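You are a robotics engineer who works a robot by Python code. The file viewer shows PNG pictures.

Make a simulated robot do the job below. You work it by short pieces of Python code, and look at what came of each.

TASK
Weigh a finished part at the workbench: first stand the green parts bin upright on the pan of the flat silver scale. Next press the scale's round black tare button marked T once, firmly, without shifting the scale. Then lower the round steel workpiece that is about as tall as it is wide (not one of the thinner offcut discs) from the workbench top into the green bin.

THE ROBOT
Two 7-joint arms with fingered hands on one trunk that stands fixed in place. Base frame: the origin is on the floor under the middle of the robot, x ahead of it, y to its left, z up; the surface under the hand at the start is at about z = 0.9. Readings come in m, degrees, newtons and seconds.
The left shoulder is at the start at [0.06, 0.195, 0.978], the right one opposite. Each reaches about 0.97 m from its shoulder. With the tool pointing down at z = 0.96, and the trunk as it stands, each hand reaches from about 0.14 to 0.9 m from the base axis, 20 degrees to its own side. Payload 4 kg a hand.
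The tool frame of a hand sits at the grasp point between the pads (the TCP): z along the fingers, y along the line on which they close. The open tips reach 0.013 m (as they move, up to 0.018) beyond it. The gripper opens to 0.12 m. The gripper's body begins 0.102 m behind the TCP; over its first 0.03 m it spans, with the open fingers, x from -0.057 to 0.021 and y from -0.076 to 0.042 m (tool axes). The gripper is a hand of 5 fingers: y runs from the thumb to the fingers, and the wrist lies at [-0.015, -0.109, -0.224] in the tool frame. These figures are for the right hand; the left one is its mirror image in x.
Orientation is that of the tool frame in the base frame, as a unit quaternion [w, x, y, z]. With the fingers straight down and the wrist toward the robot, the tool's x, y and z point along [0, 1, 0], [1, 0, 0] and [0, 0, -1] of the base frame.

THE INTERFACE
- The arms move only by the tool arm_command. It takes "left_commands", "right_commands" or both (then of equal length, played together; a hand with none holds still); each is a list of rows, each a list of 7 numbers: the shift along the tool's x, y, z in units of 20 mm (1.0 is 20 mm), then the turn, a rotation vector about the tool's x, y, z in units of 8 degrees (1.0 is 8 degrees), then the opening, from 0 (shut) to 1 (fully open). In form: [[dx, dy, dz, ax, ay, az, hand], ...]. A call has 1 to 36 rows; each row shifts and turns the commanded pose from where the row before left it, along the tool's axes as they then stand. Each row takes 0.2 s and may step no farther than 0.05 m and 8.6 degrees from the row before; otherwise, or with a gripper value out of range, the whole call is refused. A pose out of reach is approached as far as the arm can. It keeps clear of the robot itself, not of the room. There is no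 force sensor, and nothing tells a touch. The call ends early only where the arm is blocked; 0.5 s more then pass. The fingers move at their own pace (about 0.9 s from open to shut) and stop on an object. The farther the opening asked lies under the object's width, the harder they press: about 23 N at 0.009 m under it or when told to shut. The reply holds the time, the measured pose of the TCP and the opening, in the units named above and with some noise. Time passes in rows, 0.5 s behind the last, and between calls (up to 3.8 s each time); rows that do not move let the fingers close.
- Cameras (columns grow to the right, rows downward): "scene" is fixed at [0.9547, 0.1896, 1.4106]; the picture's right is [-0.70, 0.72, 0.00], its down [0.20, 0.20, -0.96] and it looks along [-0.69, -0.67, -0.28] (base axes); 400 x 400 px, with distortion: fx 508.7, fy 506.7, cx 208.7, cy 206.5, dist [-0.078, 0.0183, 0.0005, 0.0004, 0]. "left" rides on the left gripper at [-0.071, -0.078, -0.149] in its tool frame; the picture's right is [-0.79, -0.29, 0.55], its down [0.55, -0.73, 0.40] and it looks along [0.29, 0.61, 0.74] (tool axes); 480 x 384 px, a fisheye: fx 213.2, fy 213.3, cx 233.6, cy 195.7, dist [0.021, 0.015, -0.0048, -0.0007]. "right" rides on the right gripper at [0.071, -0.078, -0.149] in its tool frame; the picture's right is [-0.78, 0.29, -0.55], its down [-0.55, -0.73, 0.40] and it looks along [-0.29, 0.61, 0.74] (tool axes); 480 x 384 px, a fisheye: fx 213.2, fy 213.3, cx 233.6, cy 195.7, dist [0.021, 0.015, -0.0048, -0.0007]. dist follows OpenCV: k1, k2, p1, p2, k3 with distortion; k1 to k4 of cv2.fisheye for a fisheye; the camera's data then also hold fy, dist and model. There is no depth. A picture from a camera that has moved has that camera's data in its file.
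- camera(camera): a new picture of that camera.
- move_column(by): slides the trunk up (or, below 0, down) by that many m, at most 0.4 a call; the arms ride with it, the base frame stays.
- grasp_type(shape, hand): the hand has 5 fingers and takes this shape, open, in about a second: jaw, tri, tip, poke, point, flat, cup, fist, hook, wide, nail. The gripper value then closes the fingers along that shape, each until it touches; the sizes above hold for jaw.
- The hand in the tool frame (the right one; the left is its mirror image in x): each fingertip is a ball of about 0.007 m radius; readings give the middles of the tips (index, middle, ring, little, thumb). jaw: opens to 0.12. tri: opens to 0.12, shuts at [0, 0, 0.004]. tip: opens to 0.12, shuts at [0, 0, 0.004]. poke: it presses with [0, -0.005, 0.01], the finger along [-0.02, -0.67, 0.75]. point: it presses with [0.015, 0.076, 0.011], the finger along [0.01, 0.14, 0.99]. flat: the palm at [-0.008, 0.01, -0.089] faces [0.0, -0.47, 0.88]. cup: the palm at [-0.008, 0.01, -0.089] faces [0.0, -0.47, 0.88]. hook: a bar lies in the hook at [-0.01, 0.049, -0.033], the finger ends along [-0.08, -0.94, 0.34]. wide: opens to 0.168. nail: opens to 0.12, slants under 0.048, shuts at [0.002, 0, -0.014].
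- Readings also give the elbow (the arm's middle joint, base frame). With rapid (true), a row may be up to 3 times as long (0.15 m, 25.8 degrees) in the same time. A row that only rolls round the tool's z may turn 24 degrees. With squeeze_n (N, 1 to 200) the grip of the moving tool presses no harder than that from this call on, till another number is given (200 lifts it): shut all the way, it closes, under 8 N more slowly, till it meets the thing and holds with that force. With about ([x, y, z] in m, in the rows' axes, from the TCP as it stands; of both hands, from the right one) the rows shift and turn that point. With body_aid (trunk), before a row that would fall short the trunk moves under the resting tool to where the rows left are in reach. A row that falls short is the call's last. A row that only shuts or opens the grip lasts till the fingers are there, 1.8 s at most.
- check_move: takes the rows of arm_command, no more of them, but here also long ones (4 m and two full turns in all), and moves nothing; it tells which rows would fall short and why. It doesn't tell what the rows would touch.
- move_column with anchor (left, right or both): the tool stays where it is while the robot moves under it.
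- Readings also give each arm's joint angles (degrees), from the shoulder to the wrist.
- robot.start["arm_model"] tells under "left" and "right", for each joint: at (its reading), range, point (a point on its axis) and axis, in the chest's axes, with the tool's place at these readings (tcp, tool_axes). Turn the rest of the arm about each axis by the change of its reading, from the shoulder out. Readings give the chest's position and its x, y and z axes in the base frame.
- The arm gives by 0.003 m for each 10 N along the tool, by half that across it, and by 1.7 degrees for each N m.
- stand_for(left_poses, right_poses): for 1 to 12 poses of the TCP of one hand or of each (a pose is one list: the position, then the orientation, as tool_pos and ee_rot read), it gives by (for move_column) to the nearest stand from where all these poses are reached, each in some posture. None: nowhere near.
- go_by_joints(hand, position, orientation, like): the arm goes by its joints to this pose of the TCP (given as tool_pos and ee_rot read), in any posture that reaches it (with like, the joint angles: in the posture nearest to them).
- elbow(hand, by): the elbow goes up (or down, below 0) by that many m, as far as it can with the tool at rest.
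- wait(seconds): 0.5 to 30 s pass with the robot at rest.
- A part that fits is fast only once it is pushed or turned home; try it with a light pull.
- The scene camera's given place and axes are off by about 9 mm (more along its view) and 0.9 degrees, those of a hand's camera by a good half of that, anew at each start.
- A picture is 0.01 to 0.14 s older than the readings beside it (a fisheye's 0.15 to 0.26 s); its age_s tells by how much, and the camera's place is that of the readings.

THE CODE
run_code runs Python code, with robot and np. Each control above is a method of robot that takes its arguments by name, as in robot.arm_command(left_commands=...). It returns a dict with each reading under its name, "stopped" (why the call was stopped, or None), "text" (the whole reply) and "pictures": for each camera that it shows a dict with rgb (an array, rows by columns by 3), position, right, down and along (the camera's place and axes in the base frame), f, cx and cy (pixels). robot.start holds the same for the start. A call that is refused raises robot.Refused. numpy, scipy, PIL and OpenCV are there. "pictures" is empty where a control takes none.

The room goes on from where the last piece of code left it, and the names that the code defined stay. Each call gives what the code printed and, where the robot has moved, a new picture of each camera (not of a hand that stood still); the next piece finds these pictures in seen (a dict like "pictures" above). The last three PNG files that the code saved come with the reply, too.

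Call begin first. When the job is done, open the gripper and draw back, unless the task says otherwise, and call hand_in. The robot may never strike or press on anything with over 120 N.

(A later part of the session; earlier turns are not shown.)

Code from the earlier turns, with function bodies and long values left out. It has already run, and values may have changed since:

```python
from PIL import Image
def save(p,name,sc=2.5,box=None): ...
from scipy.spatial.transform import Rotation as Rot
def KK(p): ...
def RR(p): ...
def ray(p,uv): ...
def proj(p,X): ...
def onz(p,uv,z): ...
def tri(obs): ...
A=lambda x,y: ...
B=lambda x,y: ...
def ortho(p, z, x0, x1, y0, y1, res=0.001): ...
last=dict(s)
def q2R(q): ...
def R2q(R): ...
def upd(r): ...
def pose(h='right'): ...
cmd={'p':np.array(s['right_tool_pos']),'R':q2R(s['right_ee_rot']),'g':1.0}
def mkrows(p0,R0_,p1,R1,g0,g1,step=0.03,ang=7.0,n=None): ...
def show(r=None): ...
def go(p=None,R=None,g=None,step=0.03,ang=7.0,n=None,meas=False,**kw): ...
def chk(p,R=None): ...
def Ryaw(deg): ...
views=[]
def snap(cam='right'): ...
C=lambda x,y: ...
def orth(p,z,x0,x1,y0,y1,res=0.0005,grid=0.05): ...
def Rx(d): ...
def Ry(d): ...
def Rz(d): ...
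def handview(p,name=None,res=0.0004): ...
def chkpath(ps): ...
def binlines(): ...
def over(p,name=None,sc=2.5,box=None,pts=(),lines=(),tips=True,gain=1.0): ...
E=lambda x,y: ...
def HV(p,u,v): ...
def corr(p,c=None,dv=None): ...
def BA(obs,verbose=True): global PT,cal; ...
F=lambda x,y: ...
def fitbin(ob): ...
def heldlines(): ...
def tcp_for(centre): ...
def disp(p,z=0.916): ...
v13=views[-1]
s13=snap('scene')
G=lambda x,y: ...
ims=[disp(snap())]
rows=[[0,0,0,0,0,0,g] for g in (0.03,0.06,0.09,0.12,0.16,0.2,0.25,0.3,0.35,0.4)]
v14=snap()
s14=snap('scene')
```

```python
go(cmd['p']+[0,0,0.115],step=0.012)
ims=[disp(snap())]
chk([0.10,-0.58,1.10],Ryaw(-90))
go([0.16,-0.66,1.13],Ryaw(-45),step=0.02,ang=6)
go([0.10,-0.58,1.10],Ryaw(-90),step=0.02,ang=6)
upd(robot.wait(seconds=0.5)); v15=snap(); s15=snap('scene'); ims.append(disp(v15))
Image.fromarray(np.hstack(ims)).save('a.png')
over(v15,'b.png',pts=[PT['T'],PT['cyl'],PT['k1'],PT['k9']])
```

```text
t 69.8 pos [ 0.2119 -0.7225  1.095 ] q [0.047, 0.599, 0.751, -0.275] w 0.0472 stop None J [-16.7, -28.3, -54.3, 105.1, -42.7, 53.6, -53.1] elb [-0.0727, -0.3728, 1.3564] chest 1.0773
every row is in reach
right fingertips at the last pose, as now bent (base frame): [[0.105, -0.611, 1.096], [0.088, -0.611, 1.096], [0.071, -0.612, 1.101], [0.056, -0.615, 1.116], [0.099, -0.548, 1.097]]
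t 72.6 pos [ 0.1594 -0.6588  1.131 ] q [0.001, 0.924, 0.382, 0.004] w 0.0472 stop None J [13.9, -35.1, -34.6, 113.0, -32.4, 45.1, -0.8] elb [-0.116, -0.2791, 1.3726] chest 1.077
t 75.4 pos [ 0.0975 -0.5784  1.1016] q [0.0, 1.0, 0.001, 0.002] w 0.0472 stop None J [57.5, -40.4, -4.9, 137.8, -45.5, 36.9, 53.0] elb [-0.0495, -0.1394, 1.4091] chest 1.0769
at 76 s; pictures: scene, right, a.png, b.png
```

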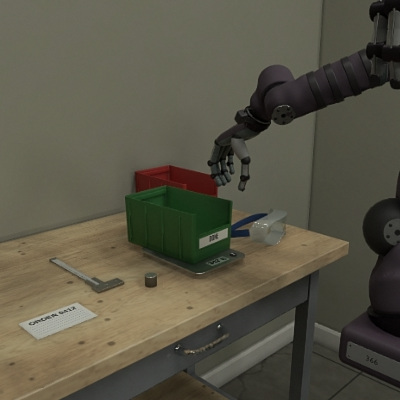

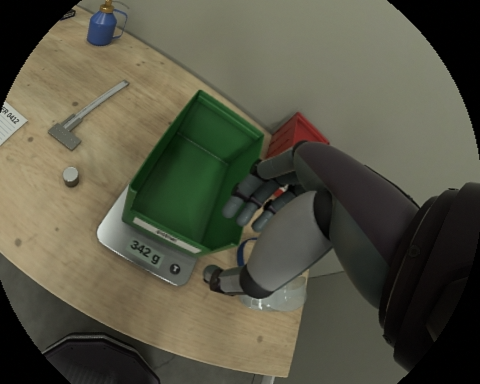

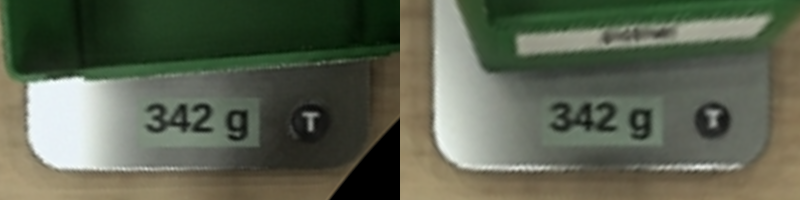

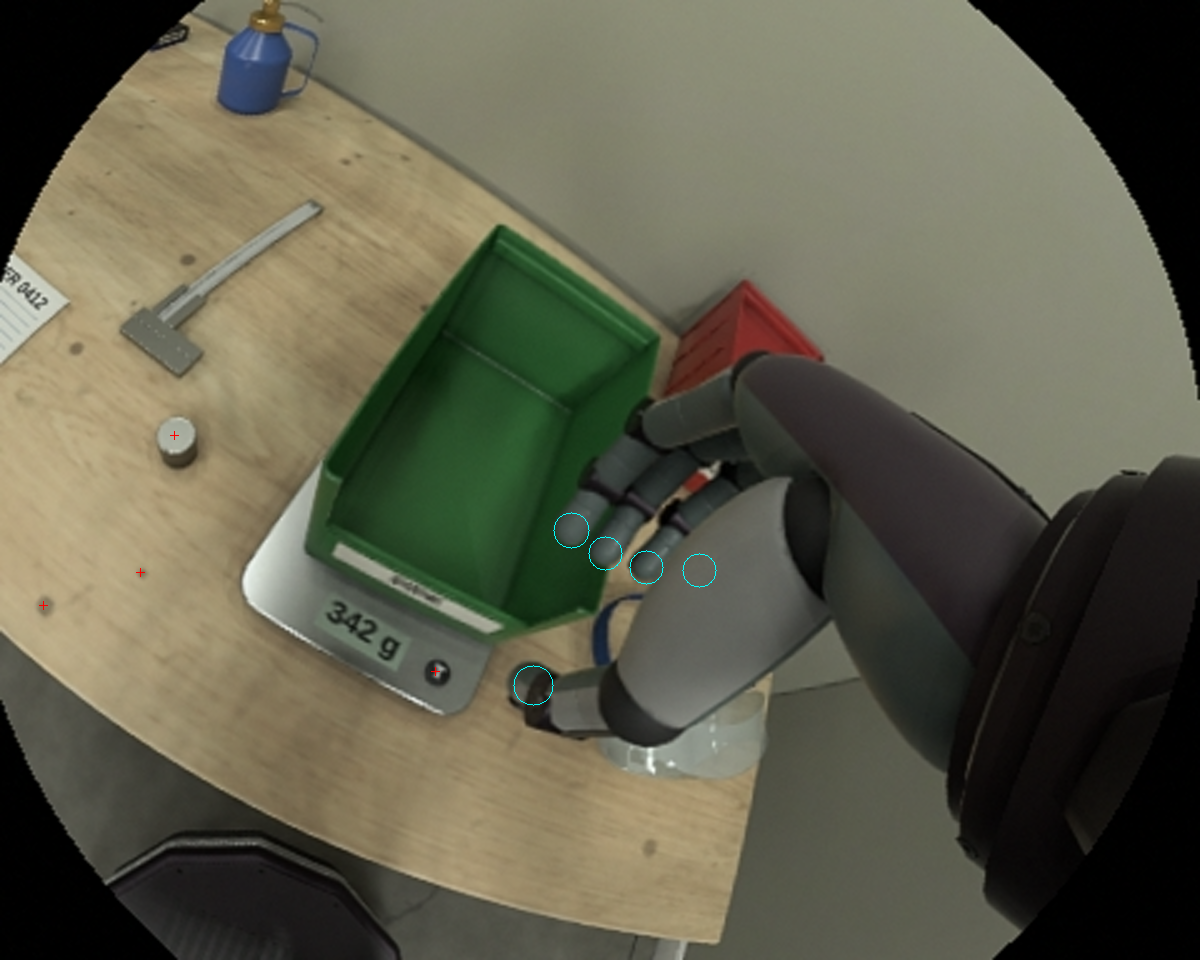

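```python
r=upd(robot.grasp_type(shape='point',hand='right')); show(); print(last['right_fingertips'])
cmd['g']=1.0
tipT=np.array([0.015,0.076,0.011])
Tb=PT['T'].copy()
for yaw in (-90,-120,-135,-150,-165,-180):
    R=Ryaw(yaw); print(yaw)
    chkpath([(Tb+[0,0,0.17]-R@tipT,R),(Tb+[0,0,-0.005]-R@tipT,R)])
vp=snap(); sp=snap('scene'); over(vp,'b.png'); over(sp,'c.png',5,(150,80,330,280),gain=1.4)
```

```text
t 77.5 pos [ 0.0977 -0.5782  1.1016] q [0.0, 1.0, 0.001, 0.002] w 0.0001 stop None J [57.6, -40.4, -4.9, 137.8, -45.6, 36.9, 53.0] elb [-0.0495, -0.1394, 1.4091] chest 1.0769
[[0.0148, 0.0803, 0.0025], [-0.0092, -0.0125, -0.0655], [-0.0238, -0.0146, -0.0689], [-0.0364, -0.012, -0.0745], [0.02, 0.0484, -0.0308]]
-90
5 every row is in reach
-120
5 right hand would fall short: row 5 (row 5: joint 1, 4 at its end (1 is at the shoulder); short by 0.051 m and 0.0 degrees; another posture of the arm reaches the last pose; with body_aid the robot looks for a place from which the rows are in reach)
-135
6 right hand would fall short: row 6 (row 6: joint 1, 4 at its end (1 is at the shoulder); short by 0.033 m and 0.0 degrees; another posture of the arm reaches the last pose; with body_aid the robot looks for a place from which the rows are in reach)
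-150
8 every row is in reach
-165
8 every row is in reach
-180
9 every row is in reach
at 77 s; pictures: scene, right, b.png, c.png
```

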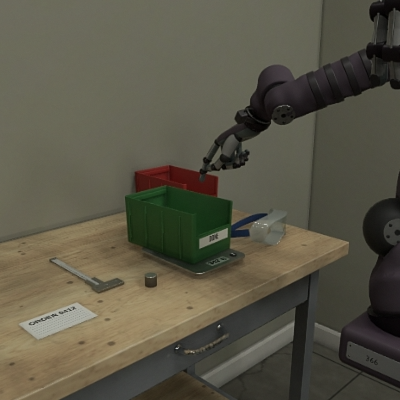

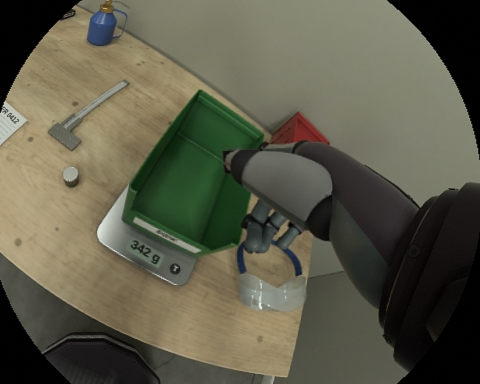

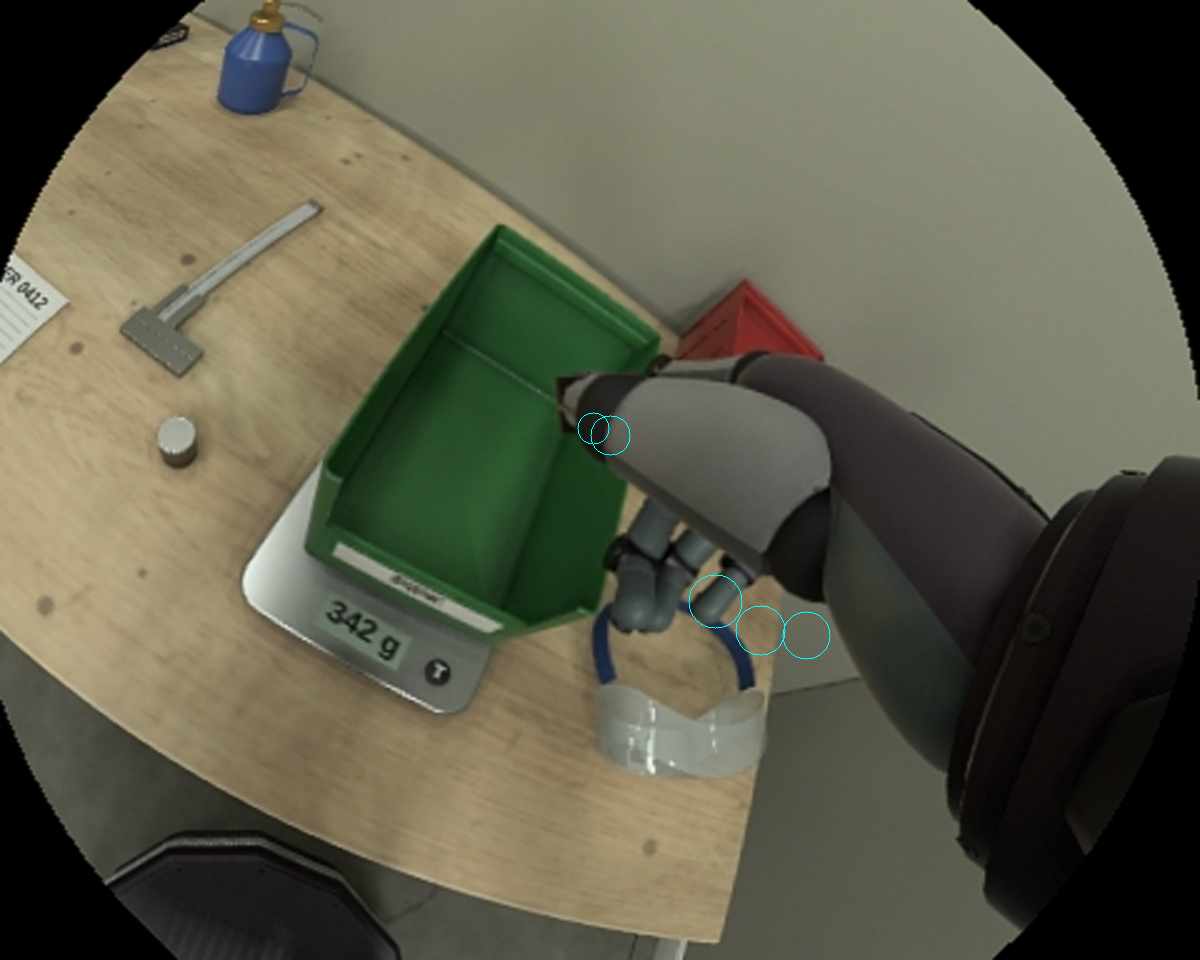

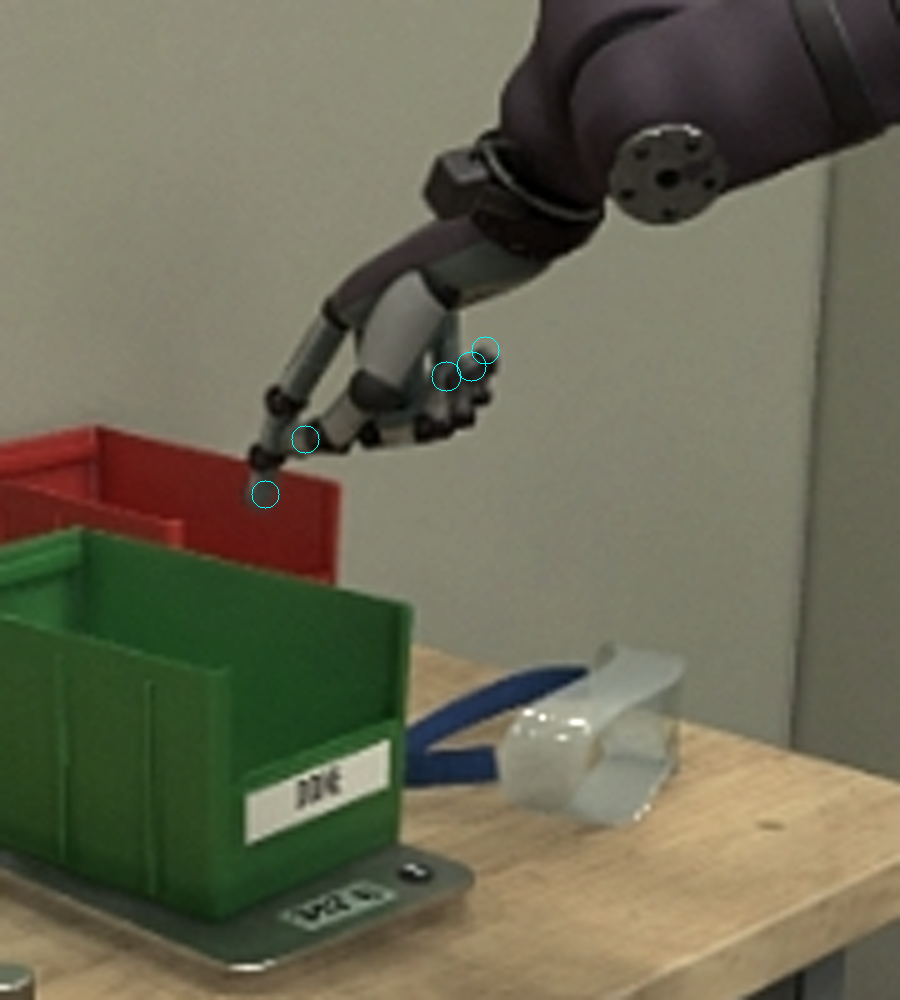

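```python
r=upd(robot.move_column(by=-0.15,anchor='right')); show(); print(r['text'][:200])
cmd['p'],cmd['R']=pose()
RB=Ryaw(-90)
tip=np.array(last['right_fingertips'][0]); print(tip)
chkpath([(Tb+[0,0,0.17]-RB@tip,RB),(Tb+[0,0,-0.005]-RB@tip,RB)])
go(Tb+[0,0.003,0.17]-RB@tip,RB,step=0.02)
go(Tb+[0,0.001,0.08]-RB@tip,RB,step=0.015)
def mpose(n=4):
    ps=[];qs=[]
    for i in range(n):
        upd(robot.wait(seconds=0.5)); p,R=pose(); ps.append(p); qs.append(R)
    return np.mean(ps,0),Rot.from_matrix(qs).mean().as_matrix()
p,R=mpose(); tip=np.array(last['right_fingertips'][0]); tw=p+R@tip; print(tip,tw,Tb)
go(cmd['p']+(Tb+[0,0,0.027]-tw),step=0.012)
p,R=mpose(); tip=np.array(last['right_fingertips'][0]); tw=p+R@tip; print(tip,tw,Tb)
v16=snap(); s16=snap('scene'); over(v16,'b.png',pts=[Tb,PT['cyl']]); over(s16,'c.png',8,(180,180,300,290),gain=1.4,pts=[Tb])
```

```text
t 80.3 pos [ 0.098  -0.5785  1.102 ] q [-0.001, 1.0, 0.001, 0.003] w 0.0001 stop None J [49.4, -41.6, -1.5, 113.9, -37.3, 62.6, 42.4] elb [-0.0739, -0.1485, 1.2542] chest 0.929
time_s: 80.3
left_tool_pos: [0.4888, -0.0033, 1.2286]
left_ee_rot: [-0.001, 0.707, 0.707, 0.001]
left_grip_width: 0.1197
left_shape: jaw
left_fingertips: [[-0.0062, 0.0674, 0.0048], [0.0109, 0.0666, 0
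[0.0157 0.0755 0.0043]
5 every row is in reach
t 83.1 pos [ 0.0712 -0.5002  1.0901] q [-0.001, 1.0, 0.002, 0.0] w 0.0001 stop None J [87.2, -52.6, 9.0, 118.5, -3.5, 57.6, 12.3] elb [0.0532, -0.0363, 1.246] chest 0.9288
t 84.9 pos [ 0.0728 -0.5027  1.0018] q [-0.003, 1.0, 0.002, -0.001] w 0.0001 stop None J [89.3, -53.1, 10.5, 132.8, -1.8, 43.6, 12.0] elb [0.0643, -0.0334, 1.2429] chest 0.9265
[0.0157 0.0755 0.0043] [ 0.0886 -0.5781  0.9971] [ 0.0858 -0.5795  0.9175]
t 88.4 pos [ 0.067  -0.5054  0.948 ] q [-0.001, 1.0, 0.0, -0.002] w 0.0001 stop None J [90.1, -51.3, 11.0, 140.3, -1.7, 34.2, 12.0] elb [0.066, -0.0418, 1.2493] chest 0.9265
[0.0157 0.0755 0.0043] [ 0.0828 -0.5808  0.9434] [ 0.0858 -0.5795  0.9175]
at 90 s; pictures: scene, right, left, b.png, c.png
```

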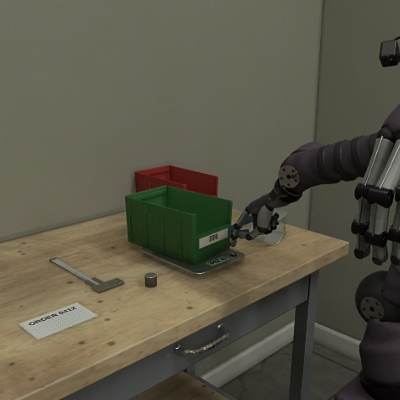

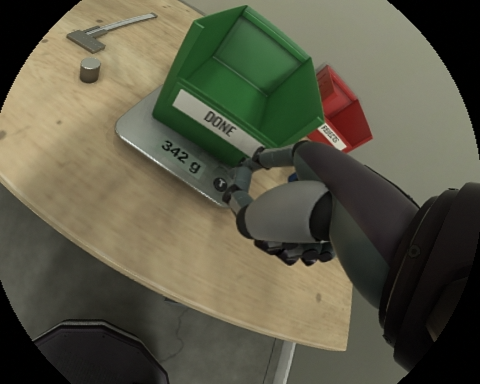

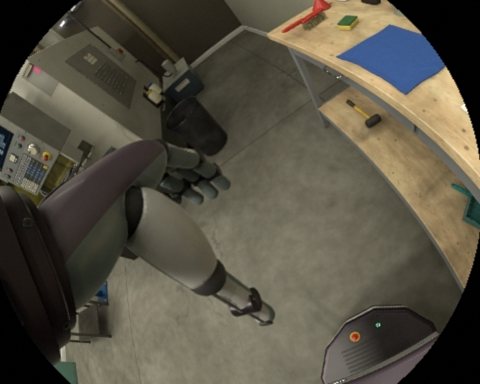

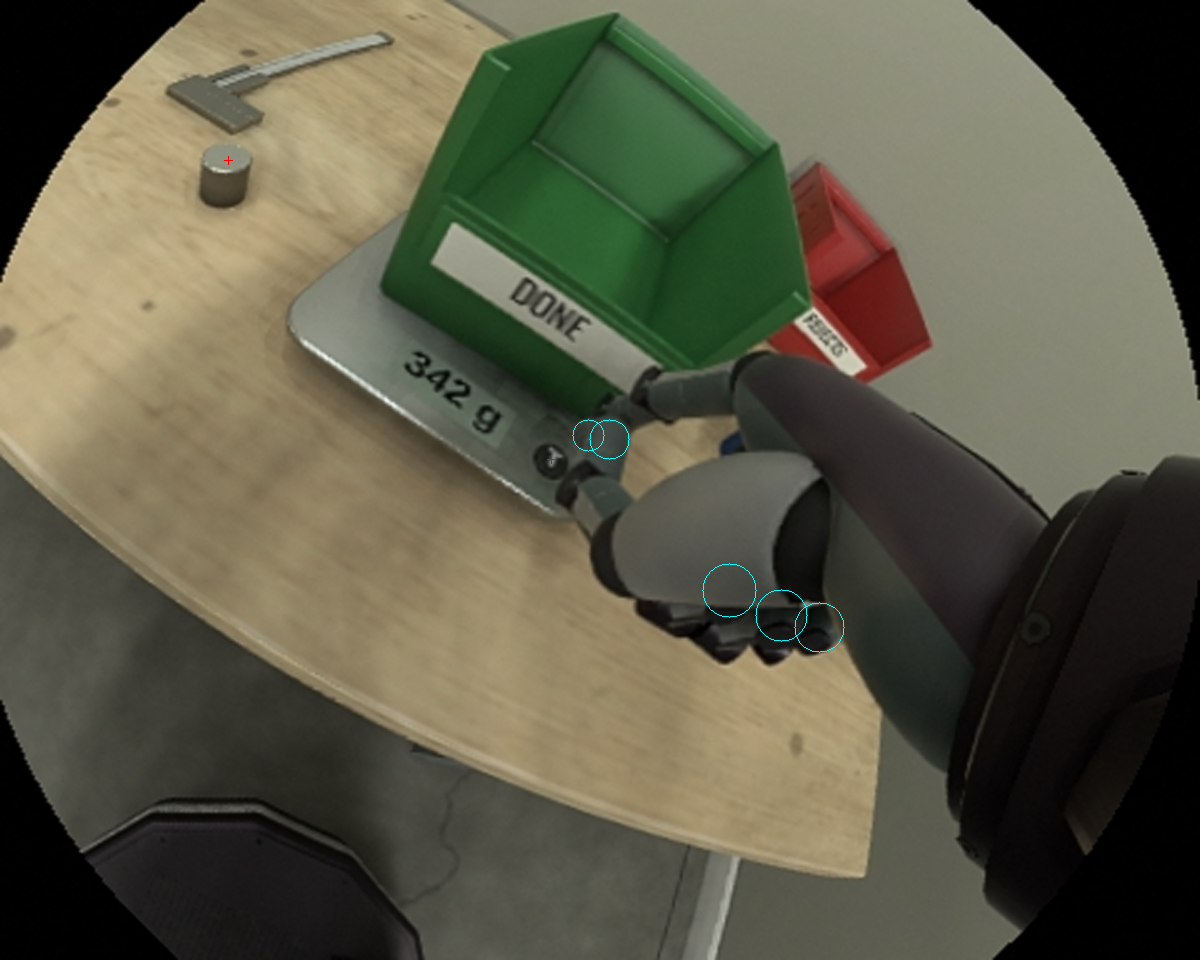

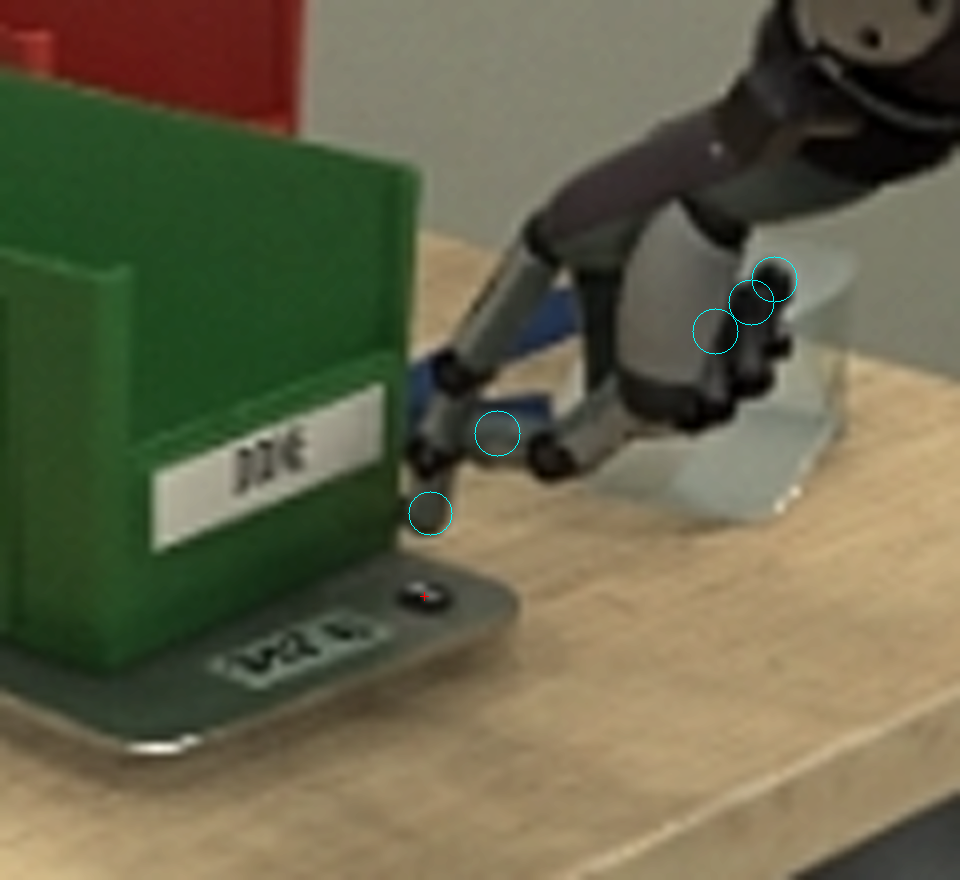

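```python
def relT(v,uv):
    X=onz(corr(v),uv,Tb[2]); tw=v['tp']+v['tR']@np.array(last['right_fingertips'][0]); return X,tw,X-tw
X,tw,d=relT(v16,C(550.5,460)); print(X,tw,d)
go(cmd['p']+[d[0]*0.7,d[1]*0.7,-0.012],step=0.004)
p,R=mpose(); tip=np.array(last['right_fingertips'][0]); tw=p+R@tip; print(tip,tw,Tb)
v17=snap(); s17=snap('scene'); over(v17,'b.png',10,(180,140,280,220),pts=[Tb,tw-[0,0,tw[2]-Tb[2]]],gain=1.5); over(s17,'c.png',12,(200,220,270,275),gain=1.4,pts=[Tb])
```

```text
[ 0.0859 -0.579   0.9175] [ 0.0828 -0.5808  0.9434] [ 0.0031  0.0018 -0.026 ]
t 91.8 pos [ 0.0684 -0.503   0.9376] q [-0.002, 1.0, 0.001, -0.001] w 0.0001 stop None J [90.5, -51.1, 11.8, 142.2, -1.4, 32.0, 12.5] elb [0.0677, -0.0431, 1.2471] chest 0.9265
[0.0157 0.0755 0.0043] [ 0.0842 -0.5785  0.9332] [ 0.0858 -0.5795  0.9175]
at 94 s; pictures: scene, right, b.png, c.png
```

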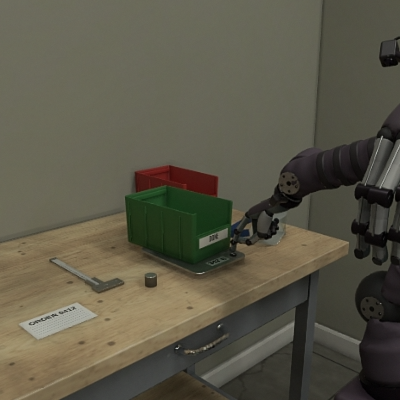

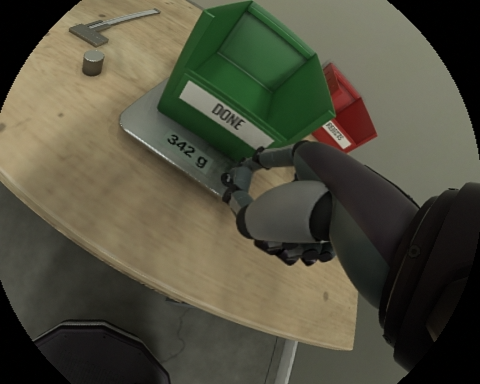

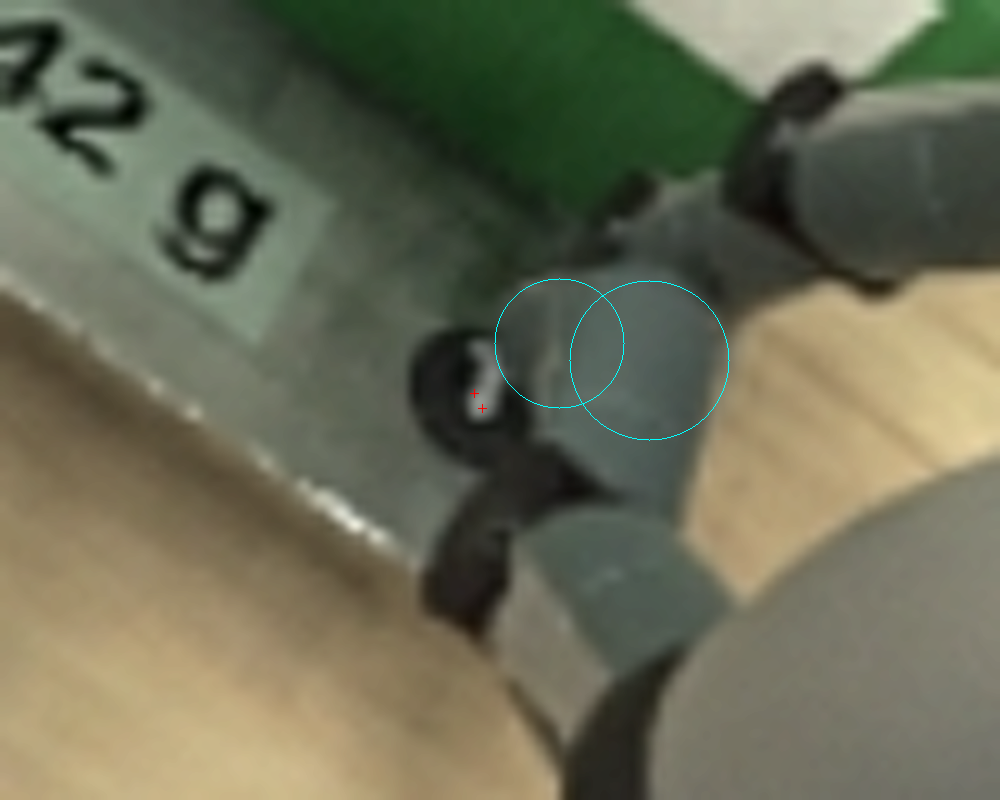

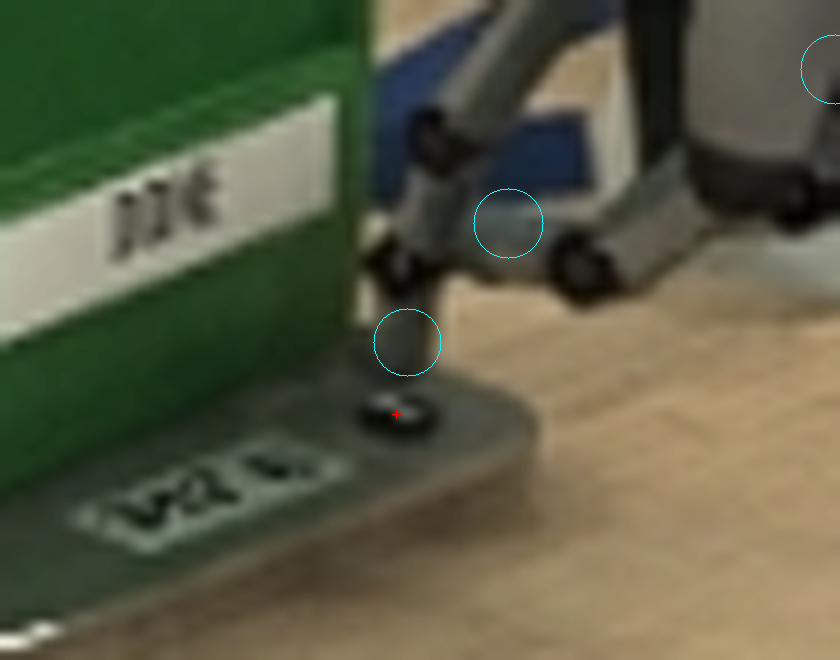

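```python
chk(cmd['p']+[0.001,-0.0006,-0.018])
go(cmd['p']+[0.001,-0.0006,-0.013],step=0.002)
p,R=pose(); tip=np.array(last['right_fingertips'][0]); tw=p+R@tip; print(tip,tw,Tb)
v18=snap(); s18=snap('scene'); over(v18,'b.png',6,(120,100,290,230),gain=1.5); over(s18,'c.png',12,(200,220,270,275),gain=1.4,pts=[Tb])
```

```text
every row is in reach
right fingertips at the last pose, as now bent (base frame): [[0.085, -0.581, 0.915], [0.06, -0.494, 0.988], [0.046, -0.491, 0.994], [0.034, -0.492, 0.998], [0.09, -0.551, 0.949]]
t 95.8 pos [ 0.0715 -0.5045  0.9273] q [0.008, 1.0, 0.0, -0.001] w 0.0001 stop None J [91.3, -51.0, 12.9, 144.3, -1.2, 28.6, 13.2] elb [0.0749, -0.0429, 1.2491] chest 0.9265
[0.0157 0.0755 0.0043] [ 0.0872 -0.5801  0.9242] [ 0.0858 -0.5795  0.9175]
at 96 s; pictures: scene, right, b.png, c.png
```

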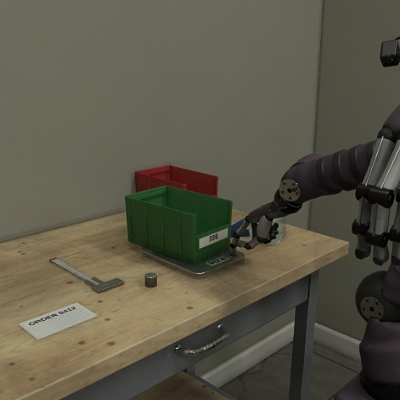

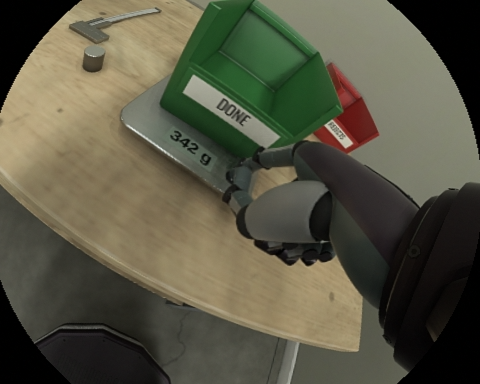

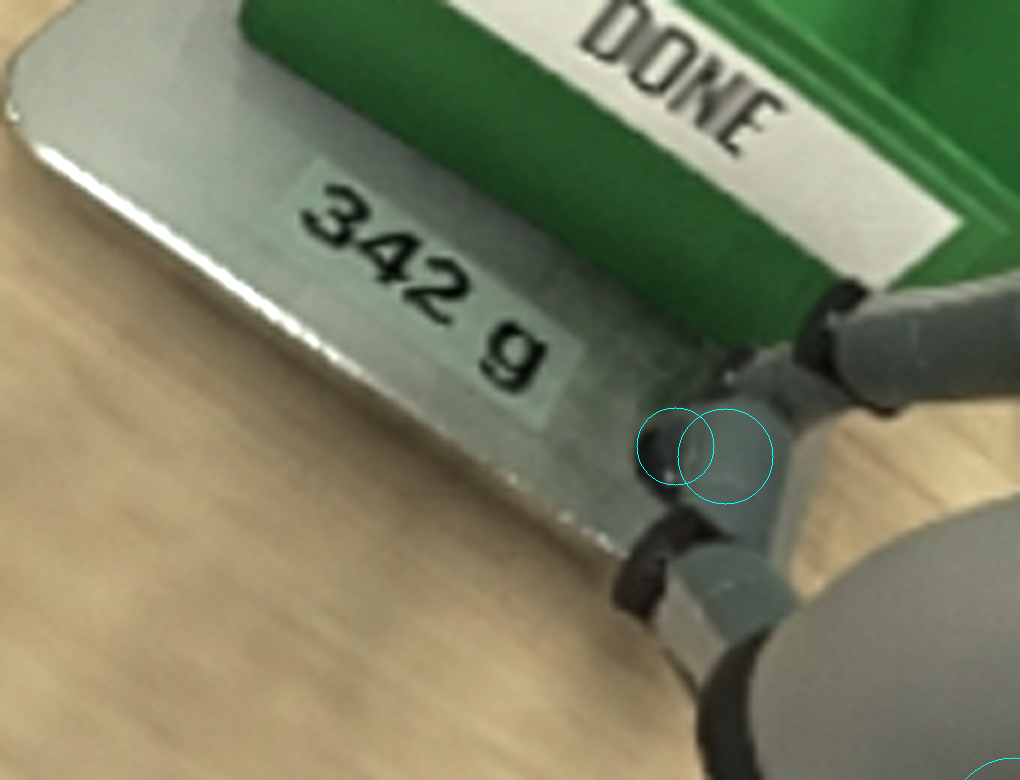

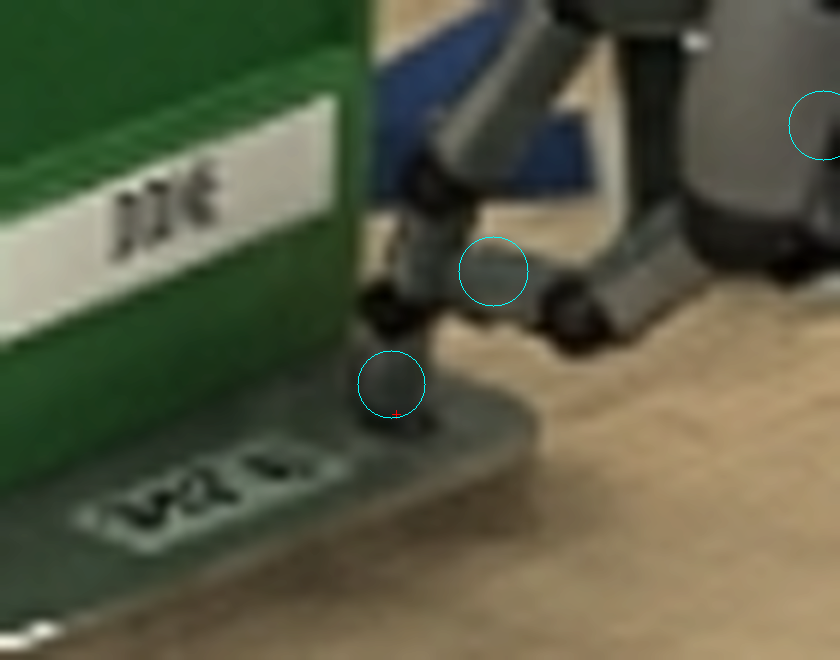

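```python
go(cmd['p']+[0.0,0.0008,-0.004],step=0.0015)
p,R=mpose(2); tip=np.array(last['right_fingertips'][0]); tw=p+R@tip; print(tip,tw,Tb,p,cmd['p'])
v19=snap(); s19=snap('scene'); over(v19,'b.png',6,(120,100,290,230),gain=1.5); over(s19,'c.png',12,(200,220,270,275),gain=1.4,pts=[Tb])
```

```text
t 97.0 pos [ 0.0717 -0.5044  0.925 ] q [0.015, 1.0, -0.003, 0.0] w 0.0001 stop None J [91.4, -51.5, 13.0, 145.1, -1.1, 27.6, 13.3] elb [0.0746, -0.0433, 1.2457] chest 0.9274
[0.0157 0.0755 0.0043] [ 0.0873 -0.5803  0.9232] [ 0.0858 -0.5795  0.9175] [ 0.0719 -0.5046  0.9253] [ 0.0704 -0.5031  0.9201]
at 98 s; pictures: scene, b.png, c.png
```

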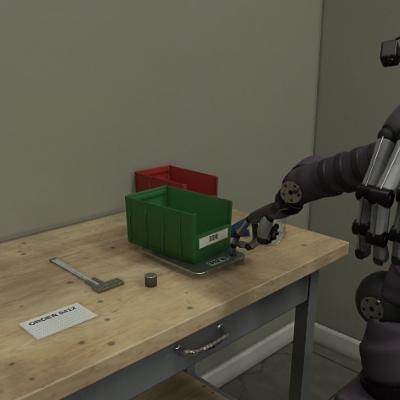

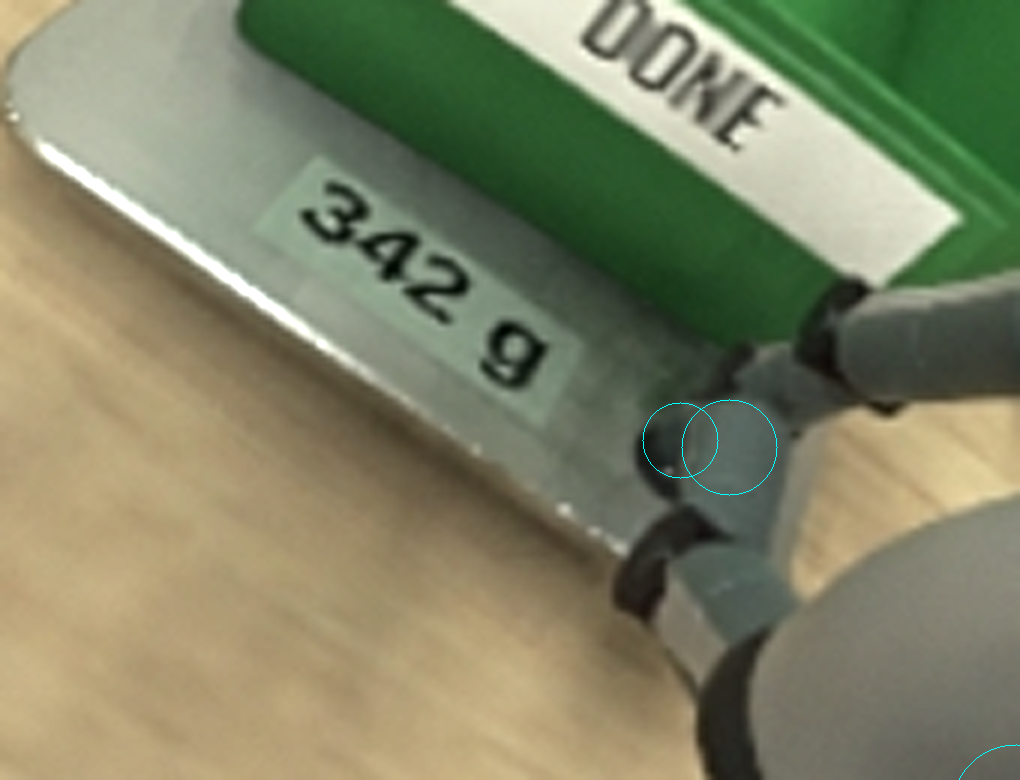

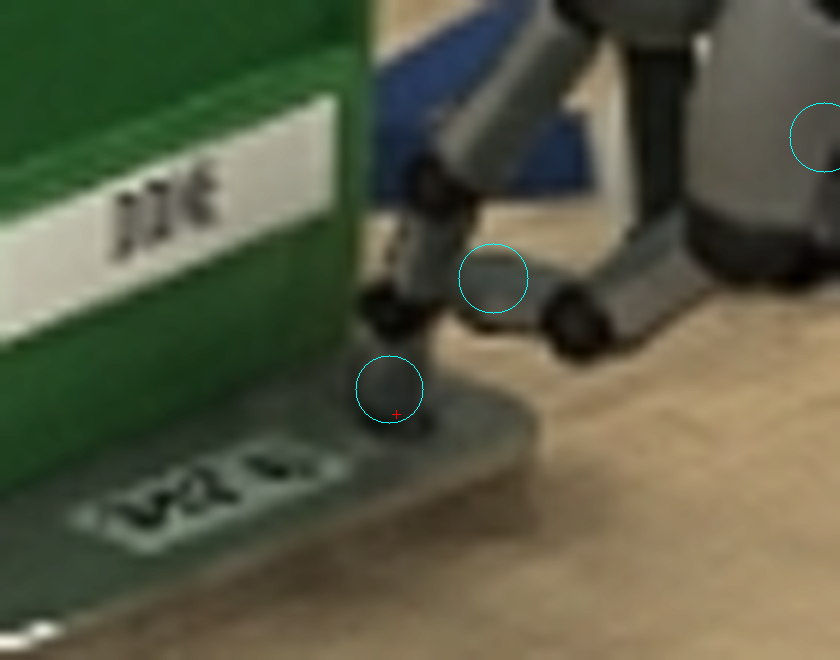

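```python
go(cmd['p']+[-0.0003,0.0008,-0.003],step=0.0015)
p,R=pose(); tip=np.array(last['right_fingertips'][0]); tw=p+R@tip; print(tip,tw,Tb,p,cmd['p'])
v20=snap()
go(cmd['p']+[0.0,-0.001,0.035],step=0.006)
v21=snap(); upd(robot.wait(seconds=1.5)); v22=snap(); s22=snap('scene')
Image.fromarray(np.hstack([over(v,None,3,(110,100,270,230),gain=1.5,tips=False) for v in (v20,v21,v22)])).save('a.png')
```

```text
t 98.9 pos [ 0.0717 -0.5045  0.9248] q [0.019, 1.0, 0.0, 0.0] w 0.0001 stop None J [91.2, -51.7, 12.8, 145.5, -1.1, 27.0, 13.0] elb [0.0735, -0.0409, 1.2469] chest 0.9275
[0.0157 0.0755 0.0043] [ 0.0874 -0.5801  0.9234] [ 0.0858 -0.5795  0.9175] [ 0.0717 -0.5045  0.9248] [ 0.0701 -0.5023  0.9171]
t 100.4 pos [ 0.0713 -0.5032  0.9512] q [0.0, 1.0, -0.001, -0.004] w 0.0001 stop None J [90.4, -51.9, 11.9, 140.5, -1.9, 34.4, 13.0] elb [0.0702, -0.0391, 1.2456] chest 0.9274
at 102 s; pictures: scene, right, a.png
```

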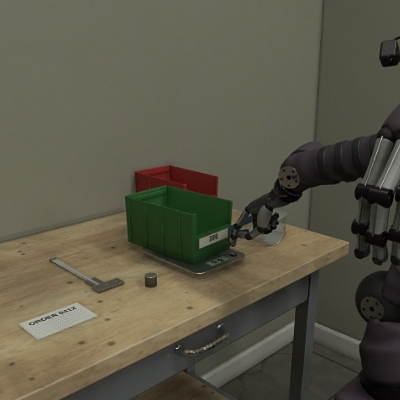

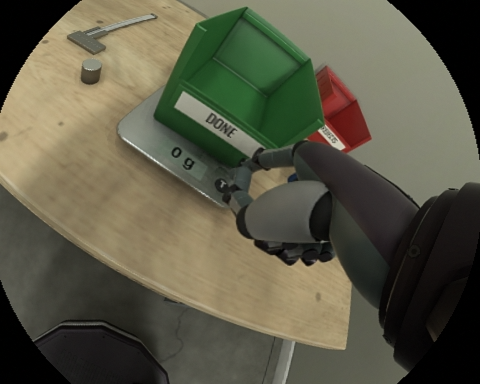

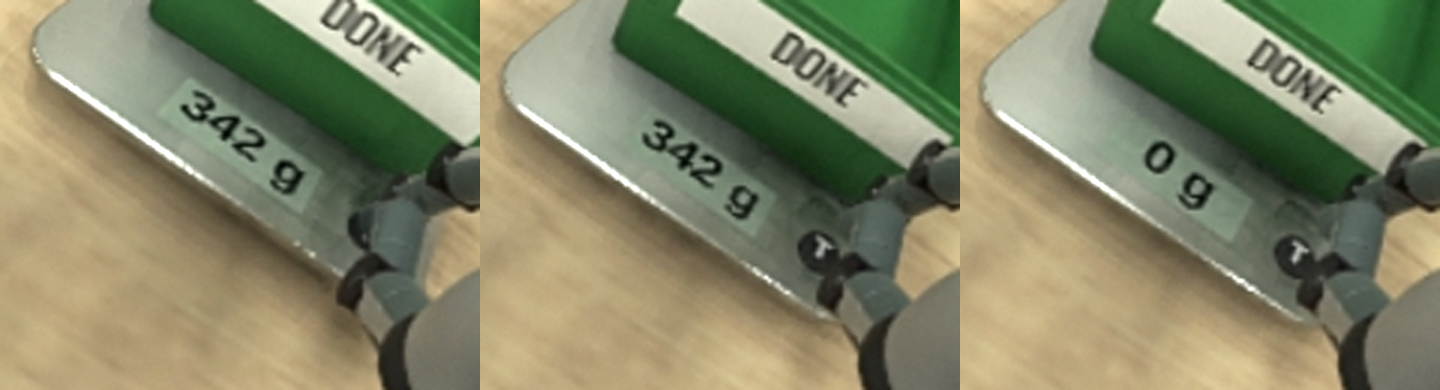

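```python
go(cmd['p']+[0.0,0.005,0.15],step=0.025)
RW=Ryaw(-86)
go([0.30,-0.58,1.10],RW,step=0.03)
r=upd(robot.grasp_type(shape='tri',hand='right')); cmd['g']=1.0; print(last['right_fingertips'])
go([0.314,-0.616,1.0],RW,g=0.45,step=0.02)
p,R=mpose(3); print(p,last['right_fingertips'])
v23=snap(); s23=snap('scene'); over(v23,'b.png',pts=[PT['cyl'],PT['k9'],PT['k1'],PT['k5']]); over(s23,'c.png',5,(70,130,270,310),gain=1.4)
```

```text
t 103.9 pos [ 0.0715 -0.5005  1.1014] q [0.0, 1.0, -0.001, -0.004] w 0.0001 stop None J [87.3, -52.5, 9.1, 116.7, -3.8, 59.1, 12.3] elb [0.054, -0.0371, 1.2485] chest 0.9272
t 107.0 pos [ 0.2991 -0.5818  1.0986] q [0.001, 0.999, 0.032, -0.001] w 0.0001 stop None J [103.7, -33.9, 46.3, 98.1, -7.0, 56.9, 35.4] elb [0.1285, -0.1454, 1.272] chest 0.9269
[[0.0085, 0.0669, 0.0059], [-0.0092, 0.0635, 0.0051], [-0.0243, -0.0109, -0.0682], [-0.0371, -0.0112, -0.0738], [0.0005, -0.0627, 0.0033]]
t 109.8 pos [ 0.315  -0.6187  0.9988] q [0.001, 0.999, 0.033, -0.001] w 0.0545 stop None J [112.4, -29.5, 56.2, 108.1, -11.6, 41.1, 42.3] elb [0.149, -0.1828, 1.2662] chest 0.9269
[ 0.3149 -0.6186  0.9989] [[0.0093, 0.034, 0.0039], [-0.0095, 0.0342, 0.0051], [-0.024, -0.0103, -0.066], [-0.037, -0.0108, -0.0725], [-0.0002, -0.0351, 0.0034]]
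at 111 s; pictures: scene, right, b.png, c.png
```

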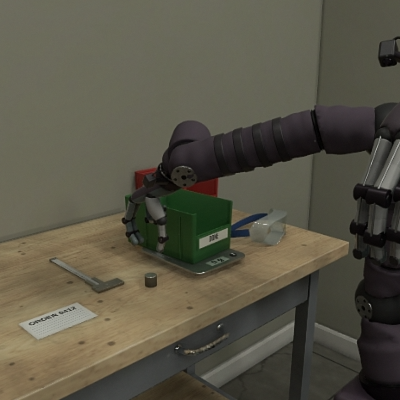

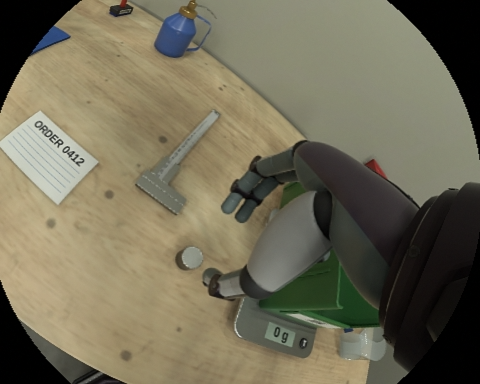

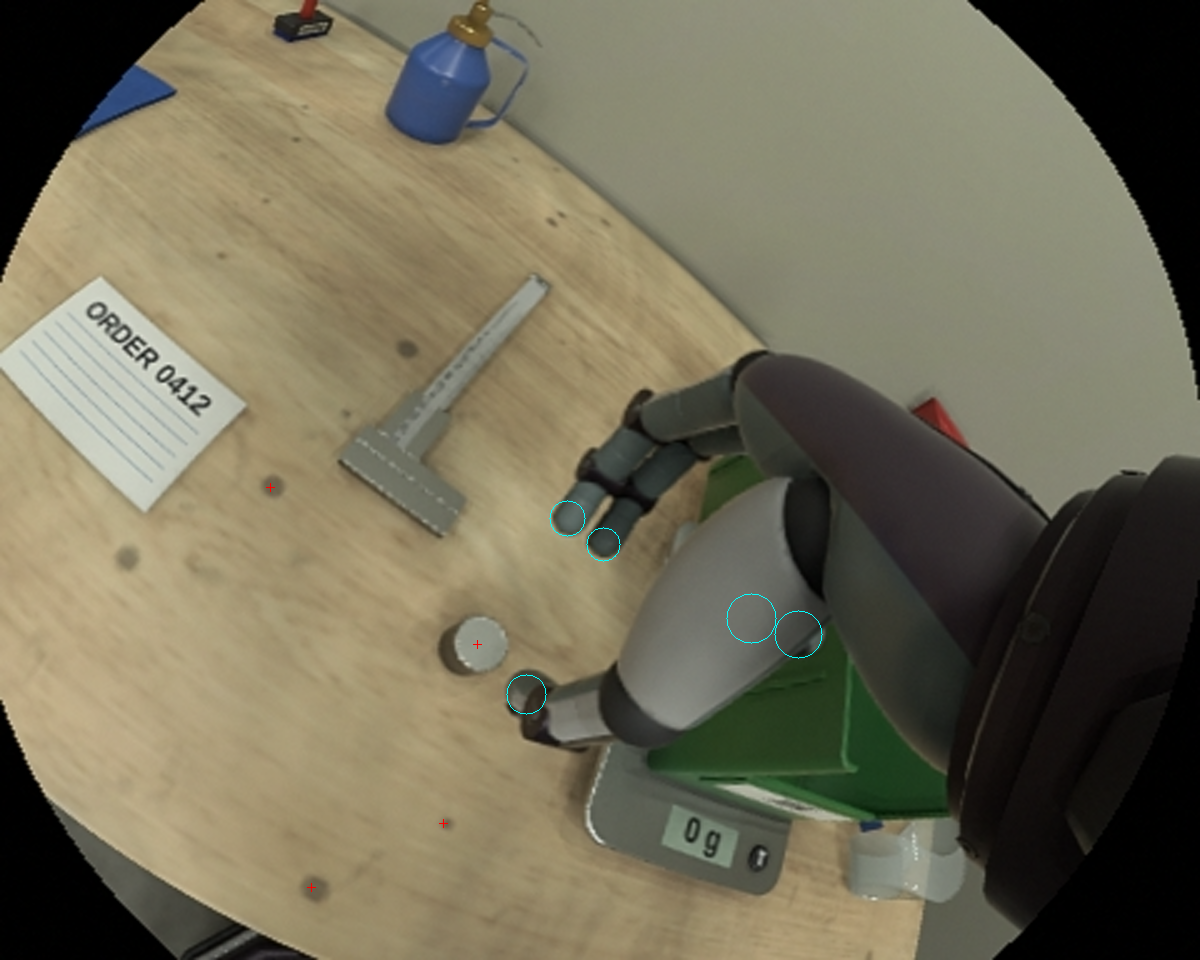

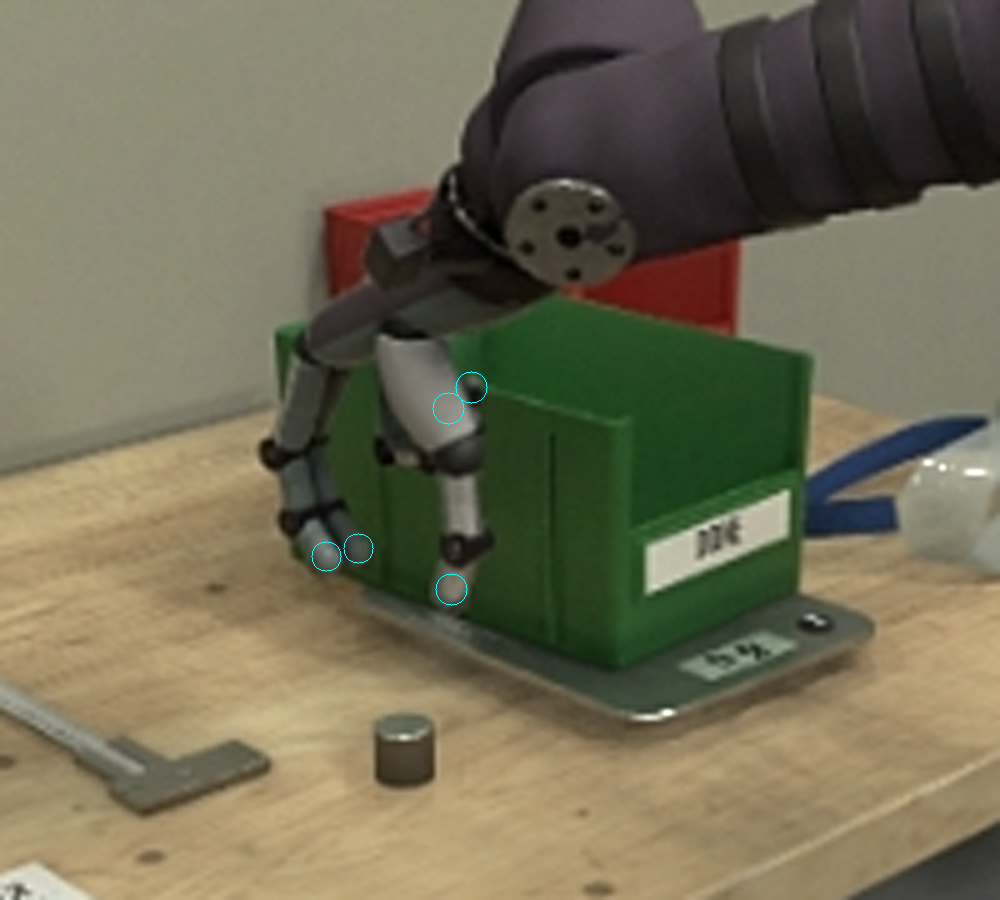

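```python
W=onz(corr(v23),C(481,644),0.9218); print(W,PT['cyl'])
W=(W+PT['cyl'])/2
go(cmd['p']+(np.array([W[0],W[1],0.94])-p),step=0.012)
p,R=mpose(3); print(p)
go(cmd['p']+(np.array([W[0],W[1],0.918])-p),step=0.005)
p,R=mpose(3); print(p)
v24=snap(); s24=snap('scene'); over(v24,'b.png',6,(160,170,310,320),pts=[W,p],gain=1.2); over(s24,'c.png',10,(110,230,200,300),gain=1.4)
```

```text
[ 0.3126 -0.6166  0.9218] [ 0.3143 -0.6159  0.9214]
t 112.7 pos [ 0.3106 -0.6147  0.9392] q [0.001, 0.999, 0.033, -0.001] w 0.0563 stop None J [115.9, -29.3, 60.6, 116.8, -14.8, 31.5, 47.8] elb [0.1575, -0.1837, 1.269] chest 0.927
[ 0.3109 -0.6147  0.9391]
t 115.8 pos [ 0.3139 -0.617   0.9182] q [0.001, 0.999, 0.033, -0.001] w 0.0563 stop None J [116.8, -27.9, 62.7, 119.5, -20.0, 28.2, 53.3] elb [0.1585, -0.1925, 1.2699] chest 0.9272
[ 0.3139 -0.617   0.9182]
at 117 s; pictures: scene, right, b.png, c.png
```

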